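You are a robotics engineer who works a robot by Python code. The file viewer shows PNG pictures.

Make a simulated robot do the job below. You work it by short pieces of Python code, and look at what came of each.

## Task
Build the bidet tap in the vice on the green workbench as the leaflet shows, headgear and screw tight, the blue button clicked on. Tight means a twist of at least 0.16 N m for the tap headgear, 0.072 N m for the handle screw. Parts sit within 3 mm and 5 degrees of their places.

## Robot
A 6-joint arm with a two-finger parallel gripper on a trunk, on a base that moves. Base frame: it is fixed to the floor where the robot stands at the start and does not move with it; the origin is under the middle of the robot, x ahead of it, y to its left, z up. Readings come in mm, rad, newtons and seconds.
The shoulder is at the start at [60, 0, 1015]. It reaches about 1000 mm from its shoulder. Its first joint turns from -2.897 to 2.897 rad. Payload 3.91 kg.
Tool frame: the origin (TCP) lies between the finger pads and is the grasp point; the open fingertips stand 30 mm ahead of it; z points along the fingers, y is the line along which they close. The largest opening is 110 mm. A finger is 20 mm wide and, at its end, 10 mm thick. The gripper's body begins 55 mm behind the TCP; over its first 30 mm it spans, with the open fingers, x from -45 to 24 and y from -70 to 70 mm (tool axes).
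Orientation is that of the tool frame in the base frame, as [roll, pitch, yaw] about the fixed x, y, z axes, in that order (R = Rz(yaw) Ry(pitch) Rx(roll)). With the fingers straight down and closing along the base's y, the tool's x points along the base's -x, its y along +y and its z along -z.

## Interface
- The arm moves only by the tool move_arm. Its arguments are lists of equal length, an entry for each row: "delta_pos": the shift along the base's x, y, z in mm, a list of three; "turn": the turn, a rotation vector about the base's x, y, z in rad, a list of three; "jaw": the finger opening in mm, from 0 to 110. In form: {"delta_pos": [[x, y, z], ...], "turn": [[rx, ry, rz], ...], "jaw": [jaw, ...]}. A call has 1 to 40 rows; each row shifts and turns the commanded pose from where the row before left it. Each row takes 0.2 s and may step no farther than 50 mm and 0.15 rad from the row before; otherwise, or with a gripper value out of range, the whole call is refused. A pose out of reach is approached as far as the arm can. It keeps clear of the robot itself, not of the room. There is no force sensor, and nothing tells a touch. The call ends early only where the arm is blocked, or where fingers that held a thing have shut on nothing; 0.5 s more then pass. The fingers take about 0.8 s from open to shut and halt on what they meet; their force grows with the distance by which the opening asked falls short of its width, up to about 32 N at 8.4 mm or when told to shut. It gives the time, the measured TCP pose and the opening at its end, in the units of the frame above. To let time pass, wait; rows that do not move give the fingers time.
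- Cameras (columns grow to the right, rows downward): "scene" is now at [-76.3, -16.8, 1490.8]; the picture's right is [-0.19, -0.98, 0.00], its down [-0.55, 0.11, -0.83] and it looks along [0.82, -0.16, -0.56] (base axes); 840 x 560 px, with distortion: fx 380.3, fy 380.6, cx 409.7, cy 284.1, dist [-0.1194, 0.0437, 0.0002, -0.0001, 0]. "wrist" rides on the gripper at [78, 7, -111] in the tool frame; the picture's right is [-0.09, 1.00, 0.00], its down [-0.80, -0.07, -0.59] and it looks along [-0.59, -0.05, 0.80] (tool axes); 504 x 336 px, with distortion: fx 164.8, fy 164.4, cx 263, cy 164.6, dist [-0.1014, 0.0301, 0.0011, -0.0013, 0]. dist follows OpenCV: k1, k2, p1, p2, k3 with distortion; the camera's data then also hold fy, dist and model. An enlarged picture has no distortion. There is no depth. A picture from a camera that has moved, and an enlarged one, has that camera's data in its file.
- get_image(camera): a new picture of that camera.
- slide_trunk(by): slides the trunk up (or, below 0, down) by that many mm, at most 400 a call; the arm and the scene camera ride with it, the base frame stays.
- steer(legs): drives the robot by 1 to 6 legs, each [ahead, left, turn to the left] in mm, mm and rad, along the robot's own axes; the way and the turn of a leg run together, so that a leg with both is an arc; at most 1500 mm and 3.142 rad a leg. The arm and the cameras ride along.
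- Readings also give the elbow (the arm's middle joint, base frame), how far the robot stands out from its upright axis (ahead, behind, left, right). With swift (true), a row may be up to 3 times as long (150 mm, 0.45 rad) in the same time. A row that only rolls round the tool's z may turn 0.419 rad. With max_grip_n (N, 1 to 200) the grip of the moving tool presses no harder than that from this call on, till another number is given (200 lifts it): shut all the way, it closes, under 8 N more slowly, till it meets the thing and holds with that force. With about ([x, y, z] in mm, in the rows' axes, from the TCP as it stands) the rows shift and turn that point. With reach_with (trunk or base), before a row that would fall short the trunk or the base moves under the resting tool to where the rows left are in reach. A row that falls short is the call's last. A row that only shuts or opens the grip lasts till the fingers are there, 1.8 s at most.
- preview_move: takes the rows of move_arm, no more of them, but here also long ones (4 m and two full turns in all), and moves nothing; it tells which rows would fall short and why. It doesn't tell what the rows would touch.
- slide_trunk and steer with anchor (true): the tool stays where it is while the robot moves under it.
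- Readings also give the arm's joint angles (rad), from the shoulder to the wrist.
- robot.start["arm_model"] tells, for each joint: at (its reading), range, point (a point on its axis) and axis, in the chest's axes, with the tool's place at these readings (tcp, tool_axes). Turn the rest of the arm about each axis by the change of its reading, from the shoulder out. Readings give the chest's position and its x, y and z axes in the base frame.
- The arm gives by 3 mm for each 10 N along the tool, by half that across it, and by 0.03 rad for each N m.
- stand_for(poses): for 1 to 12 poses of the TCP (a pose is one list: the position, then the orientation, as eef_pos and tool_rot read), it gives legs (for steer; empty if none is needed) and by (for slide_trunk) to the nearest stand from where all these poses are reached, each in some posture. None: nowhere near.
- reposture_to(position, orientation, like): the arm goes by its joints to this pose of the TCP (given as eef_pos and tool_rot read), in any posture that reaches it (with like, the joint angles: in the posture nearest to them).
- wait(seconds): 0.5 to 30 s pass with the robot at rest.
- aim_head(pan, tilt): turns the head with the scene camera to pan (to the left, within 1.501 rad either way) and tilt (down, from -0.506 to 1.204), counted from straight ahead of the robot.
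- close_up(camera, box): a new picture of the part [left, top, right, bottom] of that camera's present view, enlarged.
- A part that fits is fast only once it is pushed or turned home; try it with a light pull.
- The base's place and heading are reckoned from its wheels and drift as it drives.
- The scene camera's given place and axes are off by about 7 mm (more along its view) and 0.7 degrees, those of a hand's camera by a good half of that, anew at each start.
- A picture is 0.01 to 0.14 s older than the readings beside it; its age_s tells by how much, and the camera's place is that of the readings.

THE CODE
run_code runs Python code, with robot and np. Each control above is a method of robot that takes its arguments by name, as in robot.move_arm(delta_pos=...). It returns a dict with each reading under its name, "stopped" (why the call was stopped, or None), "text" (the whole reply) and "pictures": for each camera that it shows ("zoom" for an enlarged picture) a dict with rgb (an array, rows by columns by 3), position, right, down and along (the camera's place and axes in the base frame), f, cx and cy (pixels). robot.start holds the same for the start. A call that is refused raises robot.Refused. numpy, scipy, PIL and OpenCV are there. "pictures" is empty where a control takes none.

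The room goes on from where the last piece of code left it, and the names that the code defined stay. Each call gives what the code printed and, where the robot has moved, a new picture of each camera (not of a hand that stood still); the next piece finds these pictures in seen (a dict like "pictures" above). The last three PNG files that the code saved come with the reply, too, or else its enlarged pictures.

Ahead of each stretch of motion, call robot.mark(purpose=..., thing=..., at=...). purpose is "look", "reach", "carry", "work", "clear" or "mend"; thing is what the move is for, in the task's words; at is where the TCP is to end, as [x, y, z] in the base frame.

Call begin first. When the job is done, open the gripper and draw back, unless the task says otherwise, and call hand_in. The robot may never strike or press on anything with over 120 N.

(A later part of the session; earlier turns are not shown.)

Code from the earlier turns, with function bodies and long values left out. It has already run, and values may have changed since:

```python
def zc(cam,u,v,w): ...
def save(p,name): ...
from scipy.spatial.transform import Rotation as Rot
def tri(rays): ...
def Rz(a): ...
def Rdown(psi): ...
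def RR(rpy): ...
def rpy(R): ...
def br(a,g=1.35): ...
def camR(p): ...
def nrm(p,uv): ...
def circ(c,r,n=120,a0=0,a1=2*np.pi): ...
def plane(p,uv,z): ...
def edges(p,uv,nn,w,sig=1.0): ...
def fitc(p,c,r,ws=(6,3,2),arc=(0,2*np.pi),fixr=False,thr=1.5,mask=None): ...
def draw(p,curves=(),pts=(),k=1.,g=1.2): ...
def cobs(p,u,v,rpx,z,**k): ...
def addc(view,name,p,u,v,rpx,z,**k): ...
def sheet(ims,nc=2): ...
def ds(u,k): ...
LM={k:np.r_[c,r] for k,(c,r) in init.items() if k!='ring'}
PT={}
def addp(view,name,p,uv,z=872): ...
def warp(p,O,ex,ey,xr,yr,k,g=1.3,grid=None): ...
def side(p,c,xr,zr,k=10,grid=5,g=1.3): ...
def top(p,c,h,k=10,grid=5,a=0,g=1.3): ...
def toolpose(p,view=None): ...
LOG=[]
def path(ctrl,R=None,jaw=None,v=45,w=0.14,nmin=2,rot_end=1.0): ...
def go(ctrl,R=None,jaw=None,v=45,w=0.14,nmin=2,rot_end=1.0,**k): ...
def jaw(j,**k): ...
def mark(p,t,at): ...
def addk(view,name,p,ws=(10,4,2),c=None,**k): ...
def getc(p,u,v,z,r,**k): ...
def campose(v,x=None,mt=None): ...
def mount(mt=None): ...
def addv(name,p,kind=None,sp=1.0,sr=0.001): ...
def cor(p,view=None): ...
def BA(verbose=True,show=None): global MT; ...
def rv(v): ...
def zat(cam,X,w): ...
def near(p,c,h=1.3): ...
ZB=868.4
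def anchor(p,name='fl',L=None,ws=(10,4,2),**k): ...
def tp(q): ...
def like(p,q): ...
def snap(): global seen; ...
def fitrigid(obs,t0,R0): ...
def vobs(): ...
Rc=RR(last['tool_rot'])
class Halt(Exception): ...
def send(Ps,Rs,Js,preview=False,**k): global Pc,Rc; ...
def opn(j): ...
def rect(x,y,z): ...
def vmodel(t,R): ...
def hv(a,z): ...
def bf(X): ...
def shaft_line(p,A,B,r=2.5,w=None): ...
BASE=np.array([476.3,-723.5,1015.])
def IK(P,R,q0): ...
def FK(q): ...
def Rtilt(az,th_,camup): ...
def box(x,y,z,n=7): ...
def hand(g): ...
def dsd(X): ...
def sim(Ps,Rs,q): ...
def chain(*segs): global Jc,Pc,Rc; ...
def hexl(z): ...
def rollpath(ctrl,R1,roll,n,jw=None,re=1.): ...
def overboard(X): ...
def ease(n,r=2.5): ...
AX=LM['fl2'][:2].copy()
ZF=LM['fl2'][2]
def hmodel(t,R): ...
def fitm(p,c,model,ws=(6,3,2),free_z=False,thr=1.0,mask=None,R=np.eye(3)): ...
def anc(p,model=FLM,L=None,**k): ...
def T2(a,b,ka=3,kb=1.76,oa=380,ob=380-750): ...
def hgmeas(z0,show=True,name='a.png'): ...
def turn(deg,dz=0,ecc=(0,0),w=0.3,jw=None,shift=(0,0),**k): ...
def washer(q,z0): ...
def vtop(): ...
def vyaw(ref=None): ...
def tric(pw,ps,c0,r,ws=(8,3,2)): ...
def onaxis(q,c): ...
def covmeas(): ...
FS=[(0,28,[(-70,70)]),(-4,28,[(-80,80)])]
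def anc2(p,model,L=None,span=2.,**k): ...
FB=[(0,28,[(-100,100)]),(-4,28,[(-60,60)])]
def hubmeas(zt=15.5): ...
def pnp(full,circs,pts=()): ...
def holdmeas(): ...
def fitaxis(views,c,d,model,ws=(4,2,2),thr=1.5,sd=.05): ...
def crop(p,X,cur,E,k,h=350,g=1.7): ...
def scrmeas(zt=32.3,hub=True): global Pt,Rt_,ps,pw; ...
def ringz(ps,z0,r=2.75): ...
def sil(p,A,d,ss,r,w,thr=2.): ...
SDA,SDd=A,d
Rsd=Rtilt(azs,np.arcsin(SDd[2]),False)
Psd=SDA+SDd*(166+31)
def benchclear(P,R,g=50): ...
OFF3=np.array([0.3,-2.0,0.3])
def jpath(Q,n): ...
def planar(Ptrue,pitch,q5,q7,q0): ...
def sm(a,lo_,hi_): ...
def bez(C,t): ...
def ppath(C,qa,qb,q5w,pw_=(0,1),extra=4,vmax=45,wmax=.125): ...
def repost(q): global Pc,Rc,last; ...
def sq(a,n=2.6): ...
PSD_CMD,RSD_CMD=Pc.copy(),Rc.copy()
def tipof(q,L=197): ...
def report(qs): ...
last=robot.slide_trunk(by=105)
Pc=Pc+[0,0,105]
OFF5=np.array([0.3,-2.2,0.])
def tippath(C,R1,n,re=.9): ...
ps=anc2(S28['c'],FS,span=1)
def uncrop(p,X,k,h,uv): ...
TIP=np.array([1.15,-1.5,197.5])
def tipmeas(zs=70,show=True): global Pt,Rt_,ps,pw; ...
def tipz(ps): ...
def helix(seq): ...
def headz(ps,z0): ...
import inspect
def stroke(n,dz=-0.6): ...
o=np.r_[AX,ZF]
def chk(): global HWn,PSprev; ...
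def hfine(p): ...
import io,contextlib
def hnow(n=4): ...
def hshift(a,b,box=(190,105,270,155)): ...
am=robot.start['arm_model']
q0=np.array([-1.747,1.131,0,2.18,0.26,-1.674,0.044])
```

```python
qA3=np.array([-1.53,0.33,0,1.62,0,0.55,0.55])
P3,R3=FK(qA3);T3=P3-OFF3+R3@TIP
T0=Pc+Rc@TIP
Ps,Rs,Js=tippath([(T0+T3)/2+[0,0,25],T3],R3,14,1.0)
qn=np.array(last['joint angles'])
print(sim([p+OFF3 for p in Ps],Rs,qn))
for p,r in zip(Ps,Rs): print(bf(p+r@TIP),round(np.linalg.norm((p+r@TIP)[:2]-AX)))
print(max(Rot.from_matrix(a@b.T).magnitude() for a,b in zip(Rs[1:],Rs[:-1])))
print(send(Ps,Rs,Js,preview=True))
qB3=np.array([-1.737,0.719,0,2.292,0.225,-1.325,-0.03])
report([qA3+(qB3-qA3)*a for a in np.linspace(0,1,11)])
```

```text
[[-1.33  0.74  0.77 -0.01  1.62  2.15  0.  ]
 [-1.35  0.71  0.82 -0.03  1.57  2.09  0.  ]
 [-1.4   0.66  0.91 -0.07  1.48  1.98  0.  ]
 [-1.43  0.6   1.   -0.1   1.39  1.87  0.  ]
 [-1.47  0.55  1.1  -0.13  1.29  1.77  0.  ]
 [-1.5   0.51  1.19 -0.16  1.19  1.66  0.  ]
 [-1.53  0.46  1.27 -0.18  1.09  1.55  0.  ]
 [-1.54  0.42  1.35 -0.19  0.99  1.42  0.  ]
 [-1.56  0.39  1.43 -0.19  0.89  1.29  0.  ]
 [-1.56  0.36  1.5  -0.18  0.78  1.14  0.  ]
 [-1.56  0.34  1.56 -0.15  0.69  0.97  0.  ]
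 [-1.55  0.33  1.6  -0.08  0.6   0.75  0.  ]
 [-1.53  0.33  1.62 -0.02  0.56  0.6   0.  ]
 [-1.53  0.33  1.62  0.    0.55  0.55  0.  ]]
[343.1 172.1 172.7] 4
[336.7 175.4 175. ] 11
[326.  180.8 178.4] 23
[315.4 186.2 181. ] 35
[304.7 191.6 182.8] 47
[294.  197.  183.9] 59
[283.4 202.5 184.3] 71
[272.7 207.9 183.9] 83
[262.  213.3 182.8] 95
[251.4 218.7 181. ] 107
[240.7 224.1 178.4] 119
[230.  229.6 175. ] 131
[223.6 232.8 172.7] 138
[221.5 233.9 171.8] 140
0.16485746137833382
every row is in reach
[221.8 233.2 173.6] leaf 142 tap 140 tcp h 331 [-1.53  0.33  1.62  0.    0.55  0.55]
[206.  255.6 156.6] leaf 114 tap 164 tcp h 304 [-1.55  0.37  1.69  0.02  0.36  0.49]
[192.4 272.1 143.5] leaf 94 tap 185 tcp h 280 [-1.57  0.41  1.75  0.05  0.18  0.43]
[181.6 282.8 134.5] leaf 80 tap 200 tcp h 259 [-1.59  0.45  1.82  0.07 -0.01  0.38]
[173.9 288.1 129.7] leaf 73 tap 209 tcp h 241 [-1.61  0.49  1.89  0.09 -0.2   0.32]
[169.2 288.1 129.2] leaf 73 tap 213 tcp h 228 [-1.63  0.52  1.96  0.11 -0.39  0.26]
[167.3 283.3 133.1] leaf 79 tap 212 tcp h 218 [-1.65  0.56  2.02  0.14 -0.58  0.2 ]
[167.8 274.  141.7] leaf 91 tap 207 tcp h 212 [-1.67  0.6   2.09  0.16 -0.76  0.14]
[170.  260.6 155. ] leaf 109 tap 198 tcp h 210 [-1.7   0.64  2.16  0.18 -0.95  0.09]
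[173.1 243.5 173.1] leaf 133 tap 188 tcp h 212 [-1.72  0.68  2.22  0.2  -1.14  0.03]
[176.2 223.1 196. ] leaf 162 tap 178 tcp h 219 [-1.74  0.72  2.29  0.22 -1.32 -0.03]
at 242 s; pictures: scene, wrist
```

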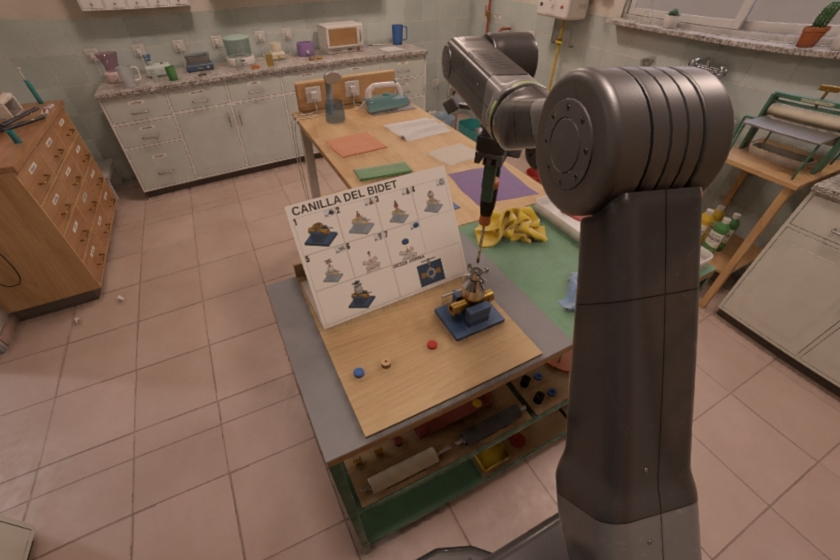

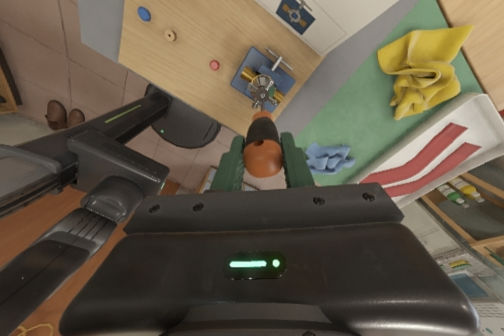

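```python
Ps,Rs,Js=tippath([(T0+T3)/2+[0,0,30],T3],R3,17,1.0)
print(max(Rot.from_matrix(a@b.T).magnitude() for a,b in zip(Rs[1:],Rs[:-1])))
mark('carry','screwdriver',PSD_CMD)
send(Ps,Rs,Js)
repost(qB3)
```

```text
0.1309826405471696
t=245.5 rows=17 stop=None cmd=[ 782.18 -269.03 1199.38] eef-cmd=[ 0.4 -2.4  3.8] rot_err=[-1.  2.  1.] gap=32.5 q=[-1.531, 0.323, 0.0, 1.613, 0.002, 0.564, 0.55] trunk=[-535.0, 5.0]
Traceback (most recent call last):
  File "code137", line 5, in <module>
    repost(qB3)
    ~~~~~~^^^^^
  File "code101", line 6, in repost
    last=robot.reposture_to(position=P.tolist(),orientation=rpy(R).tolist(),like=[float(a) for a in q])
Refused: it found no way there; nothing moved
at 246 s; pictures: scene, wrist
```

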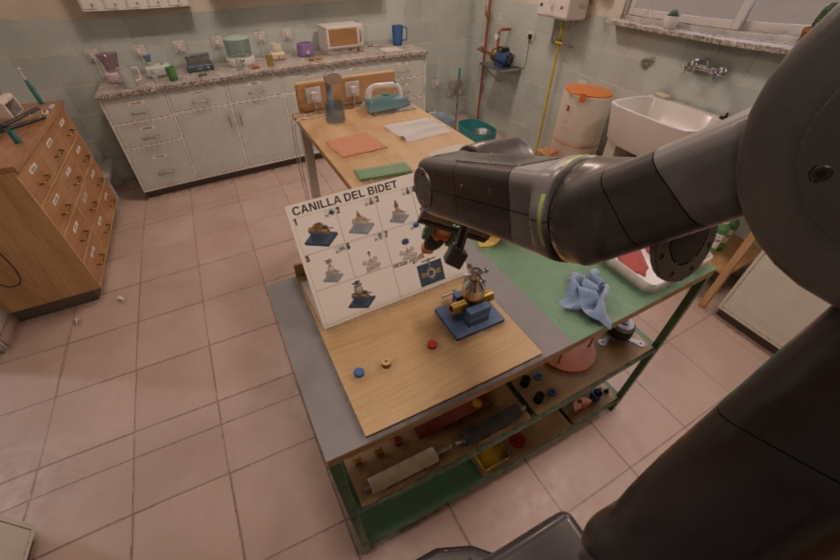

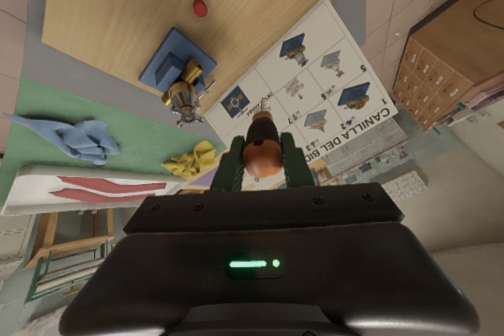

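```python
qn=np.array(last['joint angles'])
cands=[[-1.70,0.66,0,2.25,0.18,-1.1,0.0],[-1.66,0.55,0,2.31,0.1,-1.0,0.12],[-1.66,0.5,0,2.2,0.1,-0.8,0.12],[-1.62,0.42,0,2.1,0.08,-0.55,0.2]]
for c in cands:
    print(c);report([qn+(np.array(c)-qn)*a for a in np.linspace(0,1,7)])
```

```text
[-1.7, 0.66, 0, 2.25, 0.18, -1.1, 0.0]
[220.7 232.8 178.5] leaf 145 tap 140 tcp h 336 [-1.53  0.32  1.61  0.    0.56  0.55]
[200.  261.1 151.8] leaf 107 tap 172 tcp h 295 [-1.56  0.38  1.72  0.03  0.29  0.46]
[184.4 276.6 133.9] leaf 85 tap 194 tcp h 261 [-1.59  0.44  1.83  0.06  0.01  0.37]
[174.7 280.2 125.3] leaf 78 tap 204 tcp h 234 [-1.62  0.49  1.93  0.09 -0.27  0.28]
[170.9 273.  126.7] leaf 85 tap 203 tcp h 216 [-1.64  0.55  2.04  0.12 -0.55  0.18]
[172.  256.4 138.6] leaf 105 tap 194 tcp h 207 [-1.67  0.6   2.14  0.15 -0.82  0.09]
[175.9 231.7 161.6] leaf 137 tap 181 tcp h 209 [-1.7   0.66  2.25  0.18 -1.1   0.  ]
[-1.66, 0.55, 0, 2.31, 0.1, -1.0, 0.12]
[220.7 232.8 178.5] leaf 145 tap 140 tcp h 336 [-1.53  0.32  1.61  0.    0.56  0.55]
[205.7 252.6 154.6] leaf 116 tap 163 tcp h 299 [-1.55  0.36  1.73  0.02  0.3   0.48]
[193.1 261.7 138.9] leaf 100 tap 179 tcp h 268 [-1.57  0.4   1.85  0.03  0.04  0.41]
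[183.6 260.6 132. ] leaf 98 tap 186 tcp h 245 [-1.6   0.44  1.96  0.05 -0.22  0.34]
[177.4 250.4 134.4] leaf 108 tap 187 tcp h 229 [-1.62  0.47  2.08  0.07 -0.48  0.26]
[174.3 232.  146.5] leaf 130 tap 183 tcp h 222 [-1.64  0.51  2.19  0.08 -0.74  0.19]
[173.5 206.7 168.4] leaf 162 tap 177 tcp h 225 [-1.66  0.55  2.31  0.1  -1.    0.12]
[-1.66, 0.5, 0, 2.2, 0.1, -0.8, 0.12]
[220.7 232.8 178.5] leaf 145 tap 140 tcp h 336 [-1.53  0.32  1.61  0.    0.56  0.55]
[205.4 253.  161.4] leaf 119 tap 163 tcp h 307 [-1.55  0.35  1.71  0.02  0.34  0.48]
[192.2 265.  150.5] leaf 103 tap 181 tcp h 282 [-1.57  0.38  1.81  0.03  0.11  0.41]
[181.5 269.1 146.1] leaf 97 tap 192 tcp h 262 [-1.6   0.41  1.91  0.05 -0.12  0.34]
[173.7 265.7 148.3] leaf 101 tap 197 tcp h 248 [-1.62  0.44  2.    0.07 -0.35  0.26]
[168.7 255.4 157.4] leaf 115 tap 197 tcp h 239 [-1.64  0.47  2.1   0.08 -0.57  0.19]
[166.1 238.8 173.5] leaf 137 tap 193 tcp h 237 [-1.66  0.5   2.2   0.1  -0.8   0.12]
[-1.62, 0.42, 0, 2.1, 0.08, -0.55, 0.2]
[220.7 232.8 178.5] leaf 145 tap 140 tcp h 336 [-1.53  0.32  1.61  0.    0.56  0.55]
[210.  249.7 168.7] leaf 125 tap 158 tcp h 315 [-1.55  0.34  1.69  0.02  0.38  0.49]
[200.5 261.3 163.1] leaf 112 tap 172 tcp h 298 [-1.56  0.36  1.78  0.03  0.19  0.43]
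[192.6 267.6 161.8] leaf 106 tap 182 tcp h 283 [-1.58  0.37  1.86  0.04  0.01  0.38]
[186.5 268.7 164.8] leaf 107 tap 188 tcp h 272 [-1.59  0.39  1.94  0.05 -0.18  0.32]
[182.1 264.9 172.2] leaf 114 tap 190 tcp h 264 [-1.61  0.4   2.02  0.07 -0.36  0.26]
[179.6 256.1 183.9] leaf 127 tap 188 tcp h 261 [-1.62  0.42  2.1   0.08 -0.55  0.2 ]
at 246 s; pictures: none, as the robot has not moved
```

```python
mark('carry','screwdriver',PSD_CMD)
for c in cands:
    try:
        repost(np.array(c,float));print('ok',c);break
    except robot.Refused as e: print('refused',c,e)
qn=np.array(last['joint angles'])
Pa=PSD_CMD+[0,0,22]-RSD_CMD[:,2]*4
Ps,Rs,Js=path([Pa+[0,0,70],Pa],RSD_CMD,v=35,rot_end=.7)
print(sim([p+OFF3 for p in Ps],Rs,qn))
for p,r in zip(Ps,Rs): print(bf(p+OFF3+r@TIP),benchclear(p+OFF3,r,33))
print(send(Ps+[PSD_CMD],Rs+[RSD_CMD],Js+[0],preview=True))
```

```text
refused [-1.7, 0.66, 0, 2.25, 0.18, -1.1, 0.0] it found no way there; nothing moved
refused [-1.66, 0.55, 0, 2.31, 0.1, -1.0, 0.12] it found no way there; nothing moved
refused [-1.66, 0.5, 0, 2.2, 0.1, -0.8, 0.12] it found no way there; nothing moved
time_s: 247.6
eef_pos: [734.3, -298.8, 1128.6]
tool_rot: [2.611, 1.102, -2.475]
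finger_gap: 32.2
joint angles: [-1.623, 0.415, 0.0, 2.098, 0.091, -0.543, 0.195]
elbow: [568.2, -620.8, 1533.6]
trunk travel left (down, up): [-535.0, 5.0]
robot x, y, heading: [476.3, -722.7, -0.323]
stands out: [280.0, 280.0, 521.0, 280.0]
chest position: [476.6, -724.5, 1119.4]
chest axes: [[0.9481, -0.318, 0.0005], [0.318, 0.9481, -0.0012], [-0.0001, 0.0013, 1.0]]
head pan, tilt: [1.121, 0.75]
eef-target [ 0.1 -0.3 -0.3] [-1.  1. -4.]
ok [-1.62, 0.42, 0, 2.1, 0.08, -0.55, 0.2]
[[-1.63  0.44  2.11  0.09 -0.6   0.18  0.  ]
 [-1.64  0.52  2.15  0.12 -0.76  0.14  0.  ]
 [-1.67  0.68  2.19  0.16 -1.03  0.1   0.  ]
 [-1.7   0.86  2.21  0.19 -1.3   0.08  0.  ]
 [-1.72  1.04  2.19  0.22 -1.54  0.06  0.  ]
 [-1.74  1.21  2.15  0.25 -1.72  0.05  0.  ]
 [-1.74  1.32  2.11  0.26 -1.79  0.07  0.  ]
 [-1.75  1.39  2.07  0.26 -1.82  0.08  0.  ]
 [-1.75  1.41  2.06  0.27 -1.82  0.08  0.  ]]
[181.2 255.5 178.3] {'fing': 227.3, 'body': 236.6, 'cam': 191.5}
[182.6 253.7 166.4] {'fing': 209.2, 'body': 216.2, 'cam': 167.9}
[184.4 250.4 146.9] {'fing': 179.3, 'body': 182.2, 'cam': 130.0}
[185.6 246.6 127.8] {'fing': 149.3, 'body': 148.4, 'cam': 95.1}
[186.4 242.6 108.9] {'fing': 119.4, 'body': 115.0, 'cam': 61.1}
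[186.3 238.4  87.4] {'fing': 88.7, 'body': 80.0, 'cam': 40.3}
[185.  234.7  53.5] {'fing': 54.8, 'body': 46.8, 'cam': 42.0}
[184.6 233.6  33.1] {'fing': 34.4, 'body': 27.4, 'cam': 41.7}
[184.5 233.5  26.3] {'fing': 27.6, 'body': 21.2, 'cam': 41.5}
every row is in reach
at 248 s; pictures: scene, wrist
```

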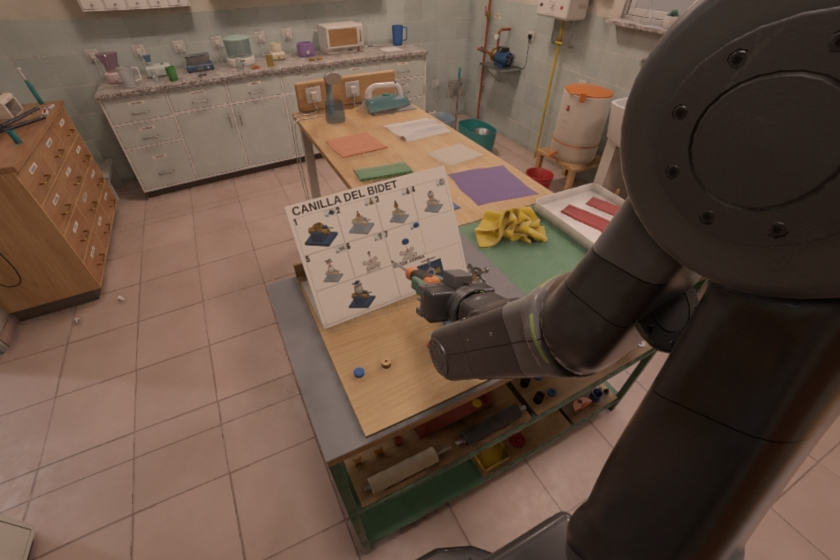

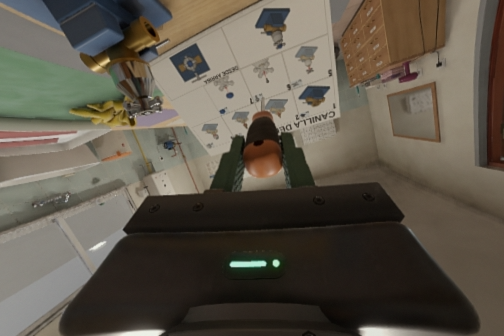

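```python
mark('carry','screwdriver',PSD_CMD)
go([Pa+[0,0,70],Pa],RSD_CMD,v=30,rot_end=.8)
snap()
print({k:np.round(v,1) for k,v in LM.items()});print({k:np.round(v,1) for k,v in PT.items()})
```

```text
t=249.9 rows=10 stop=None cmd=[ 709.93 -327.8   907.55] eef-cmd=[-1.3 -2.4  0.4] rot_err=[-5.  0.  0.] gap=32.2 q=[-1.747, 1.403, 0.0, 2.066, 0.265, -1.822, 0.084] trunk=[-535.0, 5.0]
{'fl': array([ 923.2, -258.1,  958.8,   28. ]), 'hgtop': array([ 806.8, -334. ,  933. ,    3.1]), 'covtop': array([ 917.4, -398.9,  911.9,   13.5]), 'red': array([ 797.9, -255.4,  880.1,    9. ]), 'blue': array([ 624.7, -196.1,  880.4,    9. ]), 'hub': array([ 633. , -275.1,  887.2,   13. ]), 'holder': array([ 683.3, -219.2,  883.1,   11. ]), 'jdisc': array([707.7, -88.1, 875.9,  12. ]), 'jd2': array([ 672.6, -173.5,  876.3,   12.1]), 'hg2': array([ 375.4, -607.5, 1469.4,   -0. ]), 'fl2': array([ 924.5, -258.1,  958.9,   28. ])}
{'sdtip': array([ 789.7, -145.7,  874.8]), 'jtop': array([708. , -88.1, 900.6]), 'bc1': array([ 962.7, -448.8,  868. ]), 'bc2': array([ 542.8, -316.3,  868.4]), 'jt2': array([ 672.6, -173.5,  901.4]), 'jt3': array([ 924.2, -259.3,  975.4])}
at 250 s; pictures: scene, wrist
```

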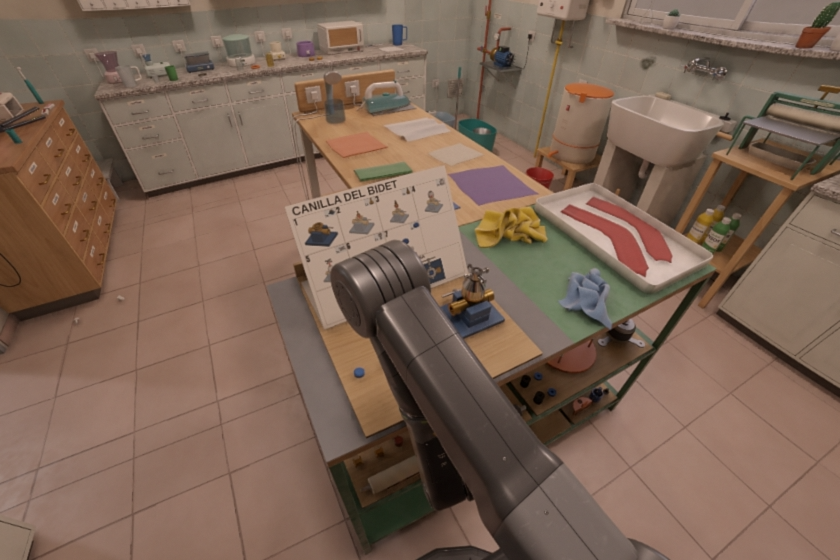

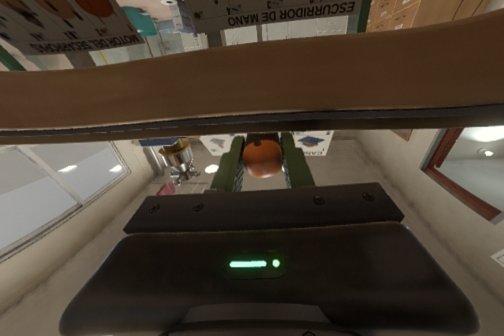

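```python
Pd=PSD_CMD-RSD_CMD[:,2]*3+[0.8,0,-0.3]
mark('carry','screwdriver',Pd)
go([Pd],v=7)
print(last['eef_pos'],last['tool_rot'])
a=zc('wrist',263,150,120);save(a,'a.png')
```

```text
t=251.6 rows=6 stop=None cmd=[ 711.12 -326.88  885.19] eef-cmd=[-0.7 -1.7  0.5] rot_err=[ 8. -6.  0.] gap=32.2 q=[-1.744, 1.468, 0.0, 2.018, 0.264, -1.854, 0.087] trunk=[-535.0, 5.0]
[710.4, -328.6, 885.7] [-3.095, 1.52, -1.928]
at 252 s; pictures: scene, wrist, a.png
```

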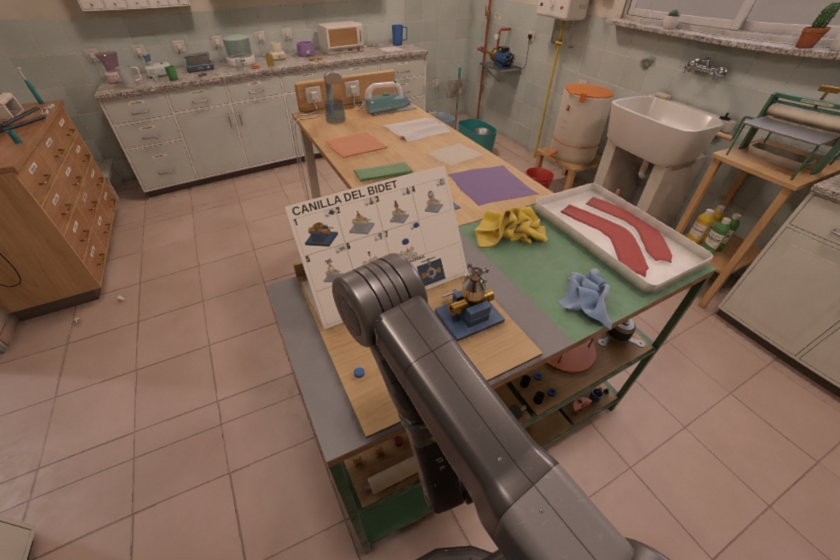

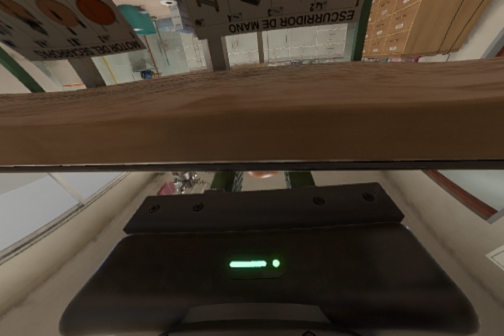

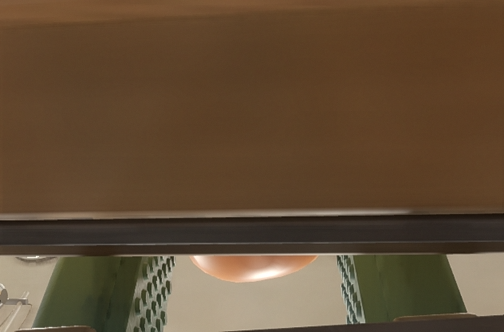

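```python
mark('clear','screwdriver',Pc)
opn(46)
b=zc('wrist',263,150,120);save(sheet([a['rgb'],b['rgb']]),'a.png')
# plan the way up and over to the blue button
qn=np.array(last['joint angles'])
qB4=np.array([-1.76,0.42,0,2.1,0.08,-0.55,0.1]);P4,R4=FK(qB4)
Ps,Rs,Js=path([Pc+[0,0,90]-Rc[:,2]*15,P4-OFF3],R4,v=40)
print(sim([p+OFF3 for p in Ps],Rs,qn))
for p,r in zip(Ps,Rs): print(bf(p+OFF3),benchclear(p+OFF3,r,46))
print(bf(LM['blue'][:3]),bf(LM['holder'][:3]),bf(np.r_[AX,ZF]))
for psi in [-90,-107.5,-130,-148]:
    print(psi,IK(LM['blue'][:3]+[0,0,30],Rdown(np.radians(psi)),np.array([-1.8,.7,0,1.4,0,1,0]))[0].round(2),IK(np.r_[AX,ZF+100],Rdown(np.radians(psi)),np.array([-1.3,.7,0,1.4,0,1,0]))[0].round(2))
```

```text
t=252.3 rows=1 stop=None cmd=[ 711.12 -326.88  885.19] eef-cmd=[-0.3 -1.2  0. ] rot_err=[ 2. -1. -1.] gap=46.4 q=[-1.742, 1.464, 0.0, 2.019, 0.262, -1.843, 0.087] trunk=[-535.0, 5.0]
[[-1.74  1.44  2.04  0.25 -1.83  0.09  0.  ]
 [-1.73  1.36  2.1   0.22 -1.78  0.08  0.  ]
 [-1.73  1.2   2.18  0.18 -1.65  0.08  0.  ]
 [-1.73  1.02  2.22  0.15 -1.46  0.07  0.  ]
 [-1.74  0.84  2.23  0.13 -1.24  0.07  0.  ]
 [-1.75  0.66  2.21  0.11 -0.99  0.07  0.  ]
 [-1.75  0.51  2.16  0.1  -0.74  0.08  0.  ]
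 [-1.76  0.44  2.11  0.09 -0.6   0.09  0.  ]
 [-1.76  0.42  2.1   0.08 -0.55  0.1   0.  ]]
[164.4  37.7  24.8] {'fing': 12.4, 'body': 11.6, 'cam': 42.2}
[162.8  35.8  47.9] {'fing': 34.2, 'body': 33.7, 'cam': 47.1}
[157.5  36.7  86.3] {'fing': 70.4, 'body': 72.5, 'cam': 56.5}
[149.8  41.2 124. ] {'fing': 106.0, 'body': 109.3, 'cam': 72.9}
[140.5  48.5 161. ] {'fing': 140.8, 'body': 146.6, 'cam': 101.6}
[130.   57.7 197.1] {'fing': 174.9, 'body': 183.9, 'cam': 133.6}
[118.6  68.5 232.6] {'fing': 208.3, 'body': 220.6, 'cam': 168.8}
[111.4  75.6 253.6] {'fing': 228.1, 'body': 242.3, 'cam': 190.8}
[108.9  78.  260.5] {'fing': 234.6, 'body': 249.5, 'cam': 198.2}
[ 41.9 139.3  12. ] [104.8 134.9  14.7] [346.5 170.5  90.5]
-90 [-1.85  0.98  0.    1.37  0.    0.8  -0.05] [-1.32  0.88  0.    1.04 -0.    1.22 -0.57]
-107.5 [-1.85  0.98  0.    1.37  0.    0.8   0.26] [-1.32  0.88  0.    1.04 -0.    1.22 -0.27]
-130 [-1.85  0.98  0.    1.37  0.    0.8   0.65] [-1.32  0.88  0.    1.04 -0.    1.22  0.12]
-148 [-1.85  0.98  0.    1.37  0.    0.8   0.96] [-1.32  0.88  0.    1.04 -0.    1.22  0.44]
at 252 s; pictures: scene, wrist, a.png
```

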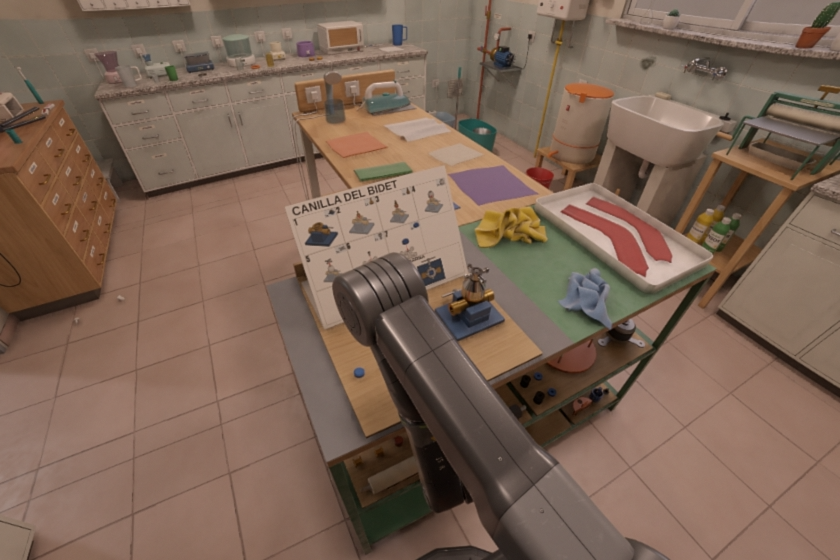

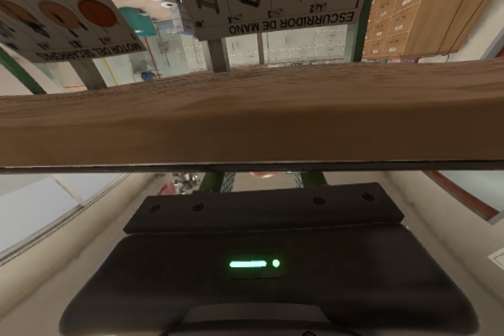

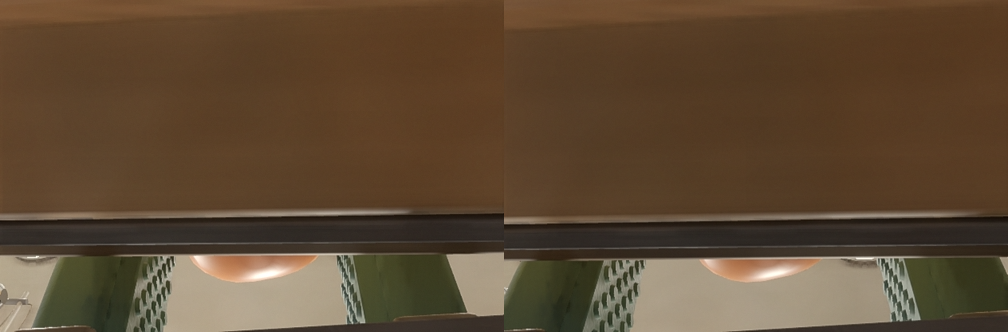

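```python
snap()
pb=cor(zat('scene',LM['blue'],84));print(pb['position'])
c,r,e=fitc(pb,LM['blue'][:3],9.);print(c,r,len(e))
B=c.copy()
save(sheet([crop(pb,B-[0,0,5],[],[],7,400,1.6),crop(pb,B-[0,0,5],[circ(B,9,60),circ(B-[0,0,3],12,60),circ(B-[0,0,10],12,60),circ(B-[0,0,12],8,60)],[],7,400,1.6)]),'a.png')
for c in [[-1.82,0.55,0,1.7,0,0.55,0.25],[-1.8,0.45,0,1.75,0,0.5,0.25]]:
    for a_ in np.linspace(0,1,6):
        q=qB4+(np.array(c)-qB4)*a_;P,R=FK(q);print(bf(P),benchclear(P,R,46),q[[1,3,5]].sum().round(2))
```

```text
[ 374.40127138 -606.80645135 1574.3399313 ]
[ 624.77370945 -195.80342554  880.43319956] 9.381296053372813 72
[108.9  78.  260.5] {'fing': 234.6, 'body': 249.5, 'cam': 198.2} 1.97
[ 96.5  90.1 237. ] {'fing': 206.9, 'body': 235.0, 'cam': 195.8} 2.14
[ 85.9  96.7 217.2] {'fing': 184.0, 'body': 224.6, 'cam': 198.8} 2.3
[ 77.6  98.5 201.9] {'fing': 166.6, 'body': 219.0, 'cam': 207.0} 2.47
[ 71.6  96.2 191.5] {'fing': 155.4, 'body': 218.5, 'cam': 220.3} 2.63
[ 67.8  90.6 186.7] {'fing': 151.1, 'body': 223.3, 'cam': 238.3} 2.8
[108.9  78.  260.5] {'fing': 234.6, 'body': 249.5, 'cam': 198.2} 1.97
[ 99.1  87.3 245.1] {'fing': 215.4, 'body': 241.7, 'cam': 201.4} 2.12
[ 91.1  92.1 233.2] {'fing': 200.5, 'body': 238.0, 'cam': 209.7} 2.26
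[ 85.1  92.7 225.4] {'fing': 190.6, 'body': 238.7, 'cam': 222.9} 2.41
[ 81.3  89.7 222.1] {'fing': 186.1, 'body': 244.1, 'cam': 240.7} 2.55
[ 79.5  83.5 223.5] {'fing': 187.4, 'body': 254.3, 'cam': 263.1} 2.7
at 252 s; pictures: a.png
```

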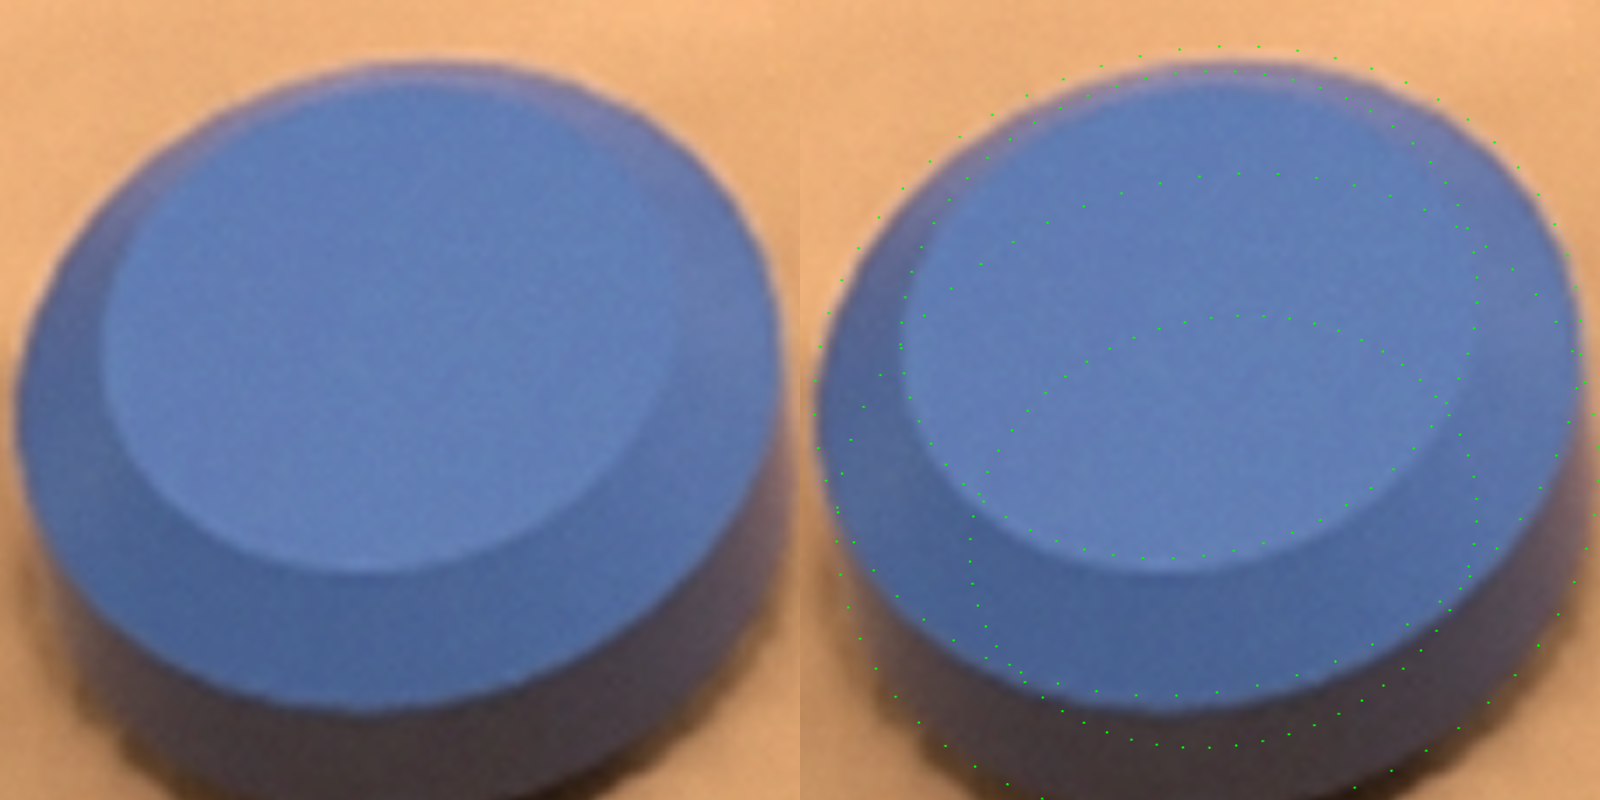

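```python
mark('clear','screwdriver',P4)
Ps,Rs,Js=path([Pc+[0,0,70]-Rc[:,2]*10,Pc+[0,0,150],P4-OFF3],R4,v=38)
n=len(Ps);rvv=Rot.from_matrix(R4@Rc.T).as_rotvec();z0=Pc[2]
Rs=[rv(rvv*np.clip((p[2]-z0-25)/(Ps[-1][2]-z0-25),0,1))@Rc for p in Ps]
print(min(min(benchclear(p+OFF3,r,46).values()) for p,r in zip(Ps,Rs)),max(Rot.from_matrix(a@b.T).magnitude() for a,b in zip(Rs[1:],Rs[:-1])))
send(Ps,Rs,Js)
PB=np.r_[LM['blue'][:2],ZB+4+31.8]   # true TCP at the grasp
mark('reach','blue button',PB)
okq=None
for c in [[-1.82,0.55,0,1.7,0,0.55,0.25],[-1.8,0.45,0,1.75,0,0.5,0.25],[-1.8,0.38,0,1.75,0,0.5,0.25]]:
    try:
        repost(np.array(c,float));okq=c;break
    except robot.Refused as e: print('refused',c,e)
if okq:
    RBl=Rdown(np.radians(-115));Pab=PB-[-0.5,-2,1.0]+[0,0,20]
    Ps,Rs,Js=path([Pab+[0,0,50],Pab],RBl,jaw=40,v=30,rot_end=.85)
    print(sim([p+OFF3 for p in Ps],Rs,np.array(okq)))
    pv=send(Ps,Rs,Js,preview=True);print(pv)
    if 'every row' in pv: send(Ps,Rs,Js)
```

```text
10.1 0.06451443627004251
t=254.9 rows=10 stop=None cmd=[ 669.8  -272.74 1128.61] eef-cmd=[-1.4 -0.2  1. ] rot_err=[-2. -2. -1.] gap=46.4 q=[-1.766, 0.414, 0.0, 2.094, 0.098, -0.539, 0.086] trunk=[-535.0, 5.0]
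time_s: 257.0
eef_pos: [635.0, -250.9, 1054.8]
tool_rot: [3.054, 0.33, -1.907]
finger_gap: 46.4
joint angles: [-1.819, 0.546, 0.0, 1.7, 0.005, 0.552, 0.243]
elbow: [544.7, -564.6, 1511.1]
trunk travel left (down, up): [-535.0, 5.0]
robot x, y, heading: [476.3, -722.7, -0.323]
stands out: [280.0, 280.0, 525.0, 280.0]
chest position: [475.1, -723.8, 1119.4]
chest axes: [[0.9481, -0.318, 0.0008], [0.318, 0.9481, -0.0015], [-0.0003, 0.0017, 1.0]]
head pan, tilt: [1.121, 0.75]
eef-target [ 0.3 -0.6 -0.3] [-1.  0.  2.]
[[-1.82  0.57  1.69 -0.    0.56  0.26  0.  ]
 [-1.83  0.61  1.65 -0.01  0.6   0.28  0.  ]
 [-1.83  0.69  1.58 -0.01  0.66  0.32  0.  ]
 [-1.84  0.76  1.51 -0.01  0.73  0.34  0.  ]
 [-1.84  0.84  1.44 -0.01  0.8   0.37  0.  ]
 [-1.84  0.91  1.37  0.    0.86  0.39  0.  ]
 [-1.84  0.94  1.37  0.    0.83  0.39  0.  ]
 [-1.84  0.95  1.37  0.    0.82  0.39  0.  ]]
every row is in reach
t=259.1 rows=8 stop=None cmd=[ 625.19 -194.11  923.2 ] eef-cmd=[-1.1 -2.4 -0.1] rot_err=[-3. -2. -2.] gap=40.5 q=[-1.845, 0.948, 0.0, 1.372, -0.002, 0.82, 0.389] trunk=[-535.0, 5.0]
at 259 s; pictures: scene, wrist
```

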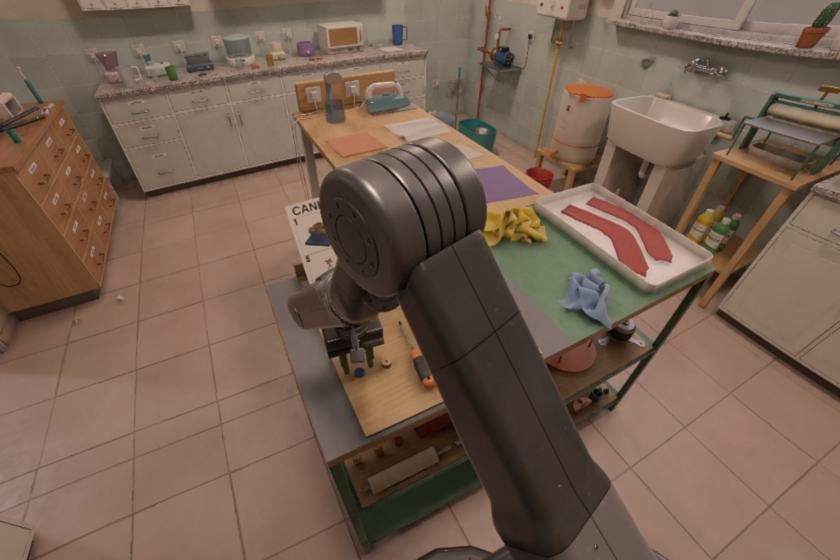

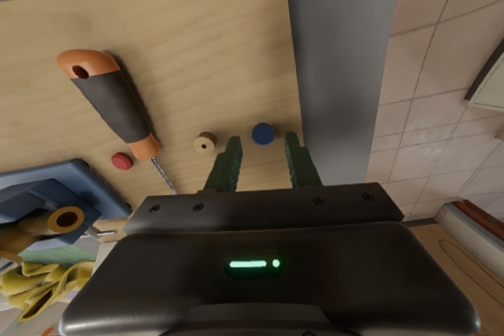

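```python
snap()
zb=zat('wrist',LM['blue'],84);zh=zat('wrist',LM['holder'],84)
q=pnp(seen['wrist'],[(zb,LM['blue']),(zh,LM['holder'])])
Pt,Rt_=tp(q);print('tool',Pt.round(2),'tool-cmd',(Pt-Pc).round(2),'blue in tool',(Rt_.T@(LM['blue'][:3]-Pt)).round(2))
pw=cor(zb);MB=[(0,9.,[(-180,180)]),(-3,12.,[(-180,180)])]
c,e=fitm(pw,LM['blue'],MB,ws=(6,3,2),free_z=True);P0,R0=tp(pw);print('free fit',c.round(2),len(e),(R0.T@(c-P0)).round(2))
psb=cor(zat('scene',LM['blue'][:3]+[0,0,10],84))
c2,e2=fitm(psb,LM['blue'],MB);print('scene',c2.round(2),len(e2));psb['position']=psb['position']+LM['blue'][:3]-c2
g=last['finger_gap']/2
tips=[Pt+np.array([[x,s*g,31.8] for x in np.linspace(-10,10,21)])@Rt_.T for s in(-1,1)]
save(sheet([crop(pw,c,[circ(c,9,60),circ(c-[0,0,3],12,60),circ(c-[0,0,10],12,60)],[],4,400,1.6),crop(psb,c+[0,0,8],tips,[],2.5,400,1.6)]),'a.png')
sd=cor(zat('scene',SDA+SDd*110,150))
save(draw(sd,[np.array([SDA+SDd*t for t in range(0,210,5)])],k=1.3),'b.png')
```

```text
[-0.47 -0.29  0.  ] 9.01 109
   [-0.29 -0.2   0.  ] 11.01 120
pnp [ 0.48  0.34 -0.22] [ 0.2  0.3 -0.8] [0.12 0.13 0.15]
tool [ 624.22 -196.47  924.6 ] tool-cmd [-0.97 -2.35  1.4 ] blue in tool [-0.64 -0.16 44.16]
free fit [ 624.16 -196.49  880.6 ] 223 [-0.59 -0.14 44.21]
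scene [ 624.45 -196.21  880.43] 222
at 259 s; pictures: a.png, b.png
```

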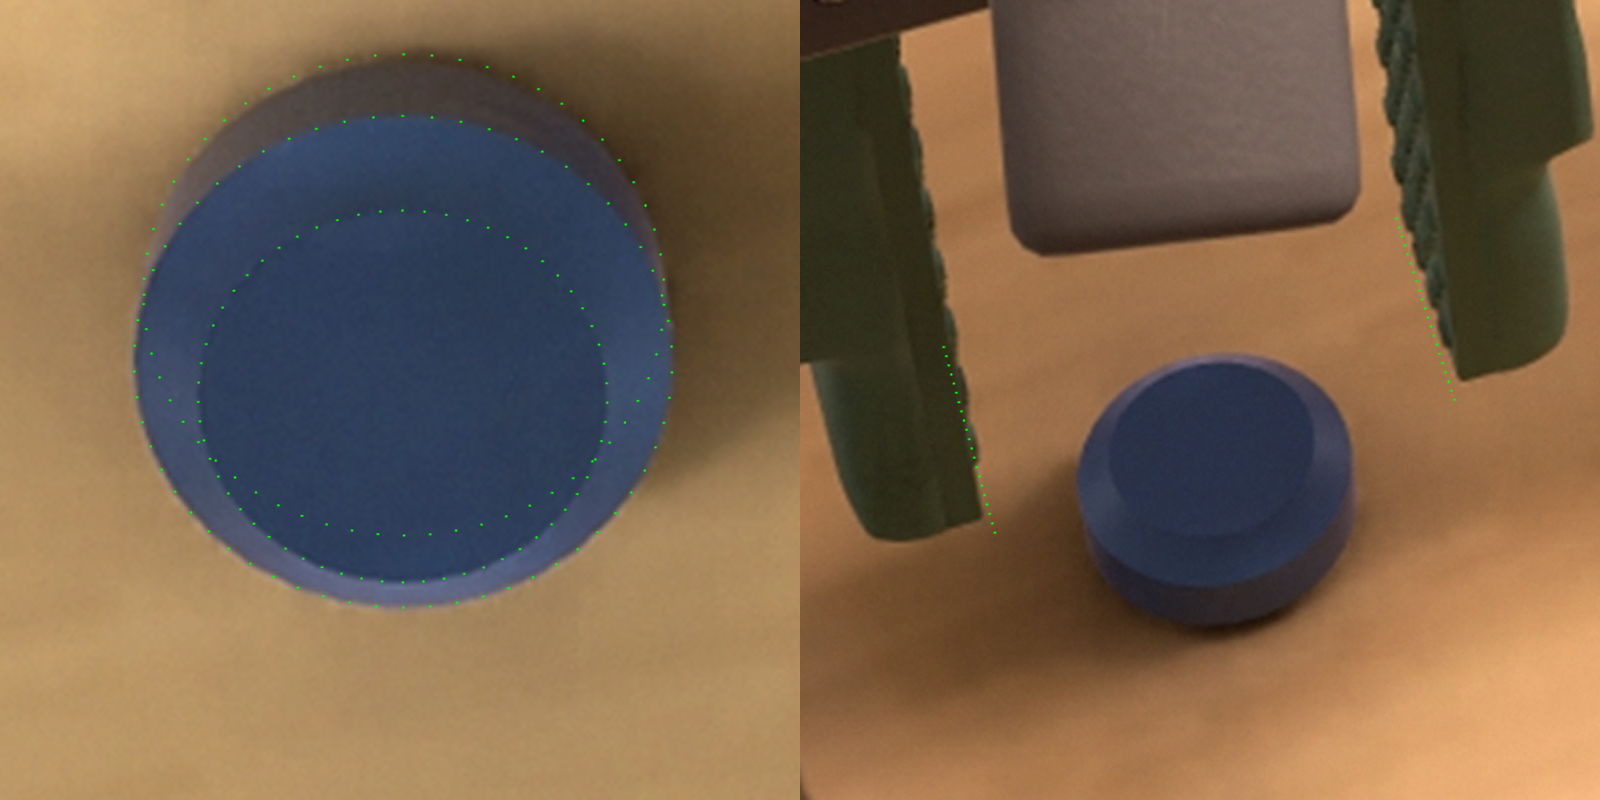

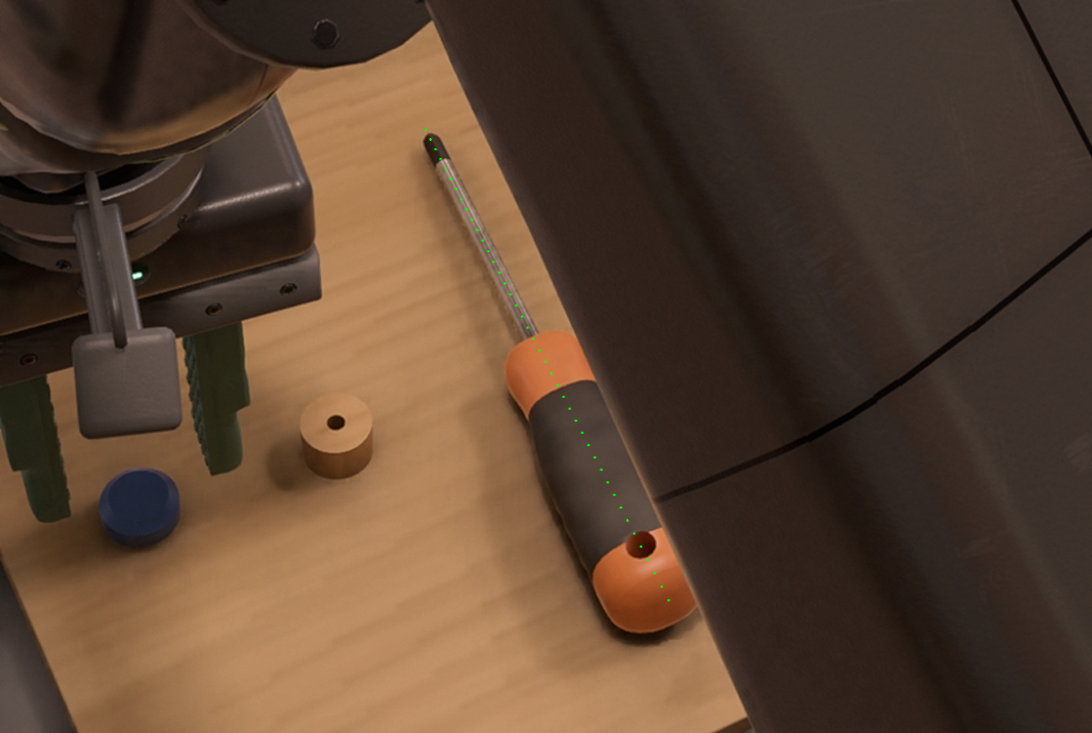

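```python
Pg=Pc+[0.1,0.2,-20.6]
mark('reach','blue button',Pg)
go([Pg],jaw=34,v=9)
def binhand(c0=None):
    global pw
    pw=cor(zc('wrist',263,140,84));P0,R0=tp(pw)
    c,e=fitm(pw,P0+R0@(np.array([-.5,0,23.5]) if c0 is None else c0),MB,ws=(8,4,2),free_z=True)
    b=R0.T@(c-P0);print('button top in tool',b.round(2),len(e));return b,c
b,c=binhand()
if 22.6<b[2]<24.8 and abs(b[0])<2 and abs(b[1])<2:
    jaw(0,max_grip_n=30);b,c=binhand(b)
save(crop(pw,c,[circ(c,9,60),circ(c-[0,0,3],12,60)],[],3,400,1.6),'a.png')
```

```text
t=260.3 rows=4 stop=None cmd=[ 625.29 -193.91  902.6 ] eef-cmd=[-0.4 -1.8  0.6] rot_err=[-3. -2. -2.] gap=34.1 q=[-1.845, 0.986, 0.0, 1.368, -0.002, 0.787, 0.389] trunk=[-535.0, 5.0]
button top in tool [ 0.38  0.01 24.07] 236
t=261.1 rows=1 stop=None cmd=[ 625.29 -193.91  902.6 ] eef-cmd=[-0.1 -1.4  0.9] rot_err=[-5. -2. -2.] gap=22.8 q=[-1.845, 0.986, 0.0, 1.367, -0.003, 0.791, 0.389] trunk=[-535.0, 5.0]
button top in tool [ 0.88 -0.05 24.3 ] 225
at 261 s; pictures: scene, wrist, a.png
```

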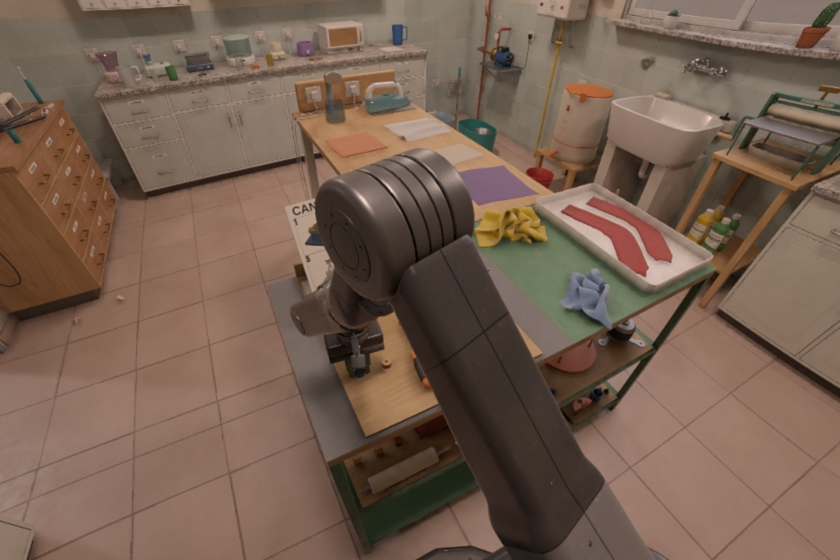

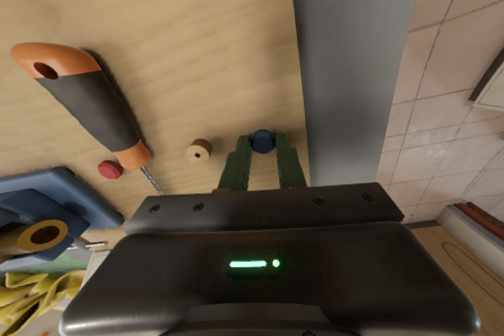

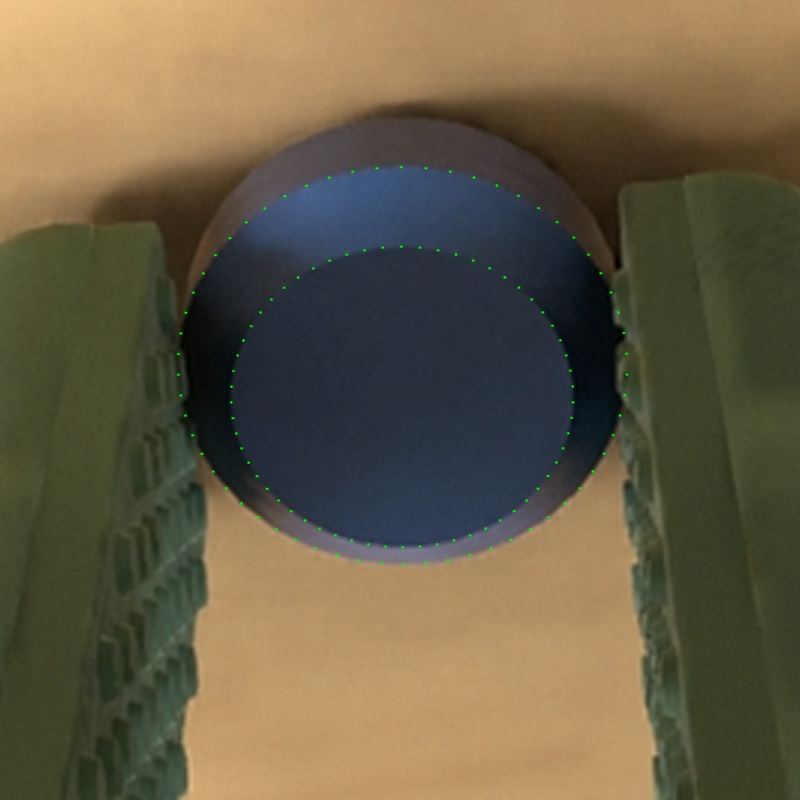

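```python
Rh=Rdown(np.radians(-148));HUB=np.r_[AX+np.array([-0.2,-0.6]),ZF+65.3]
Ph=HUB+[0,0,10+12]-Rh@b-np.array([0.7,-2.0,1.3])
mark('carry','blue button',Ph-[0,0,12.5])
Ps,Rs,Js=path([Pc+[0,0,190],Ph+[-30,6,55],Ph],Rh,v=40)
for p in Ps: print(round(np.linalg.norm(p[:2]-AX)),round(p[2]-36-ZF-65.3),end=' | ')
assert all((np.linalg.norm(p[:2]-AX)>110) or (p[2]-36-ZF-65.3>7) for p in Ps)
send(Ps,Rs,Js)
snap();b,c=binhand(b)
def bmeas(show=True):
    global pw,ps,Pt,Rt_,b
    b,c=binhand(b)
    with contextlib.redirect_stdout(io.StringIO()):
        pw=anc2(zc('wrist',263,132,120),FB);ps=anc2(zc('scene',477,274,84),FS,span=1)
    Pt,Rt_=tp(pw);X=Pt+Rt_@b
    cs,es=fitm(ps,X,[(0,9.,[(-180,180)]),(-3,12.,[(-70,70)])],ws=(6,3,2))
    nn=lambda v:v/np.linalg.norm(v)
    X2,res=tri([(pw['position'],nn(X-pw['position'])),(ps['position'],nn(cs-ps['position']))])
    print('top by wrist',(X-o).round(2),'by both',(X2-o).round(2),res,'n',len(pw['e']),len(ps['e']),len(es),'tool-cmd',(Pt-Pc).round(2),'onaxis',onaxis(ps,cs))
    if show: save(sheet([crop(pw,X,[circ(HUB,13,90)],[pw['e']],3,400,1.6),crop(ps,(X+HUB)/2,[circ(HUB,13,90)],[es],4.5,400,1.7)]),'a.png')
    return X2-o
X=bmeas()
```

```text
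306 -150 | 303 -127 | 292 -89 | 272 -56 | 246 -27 | 214 -5 | 179 12 | 141 24 | 103 32 | 64 33 | 26 27 | 6 15 | 2 9 | t=264.6 rows=13 stop=None cmd=[ 924.35 -256.21 1069.23] eef-cmd=[ 0.4 -2.4 -0.7] rot_err=[ 2. -1.  0.] gap=22.8 q=[-1.319, 0.86, 0.0, 1.035, 0.002, 1.241, 0.438] trunk=[-535.0, 5.0]
button top in tool [ 0.93 -0.03 24.16] 227
button top in tool [ 0.94 -0.03 24.13] 226
top by wrist [-1.25  0.19 85.73] by both [-2.02 -0.22 87.27] [0.02, 0.02] n 68 98 150 tool-cmd [-0.32 -1.24 -0.44] onaxis (np.float64(85.79), 0.88)
at 265 s; pictures: scene, wrist, a.png
```

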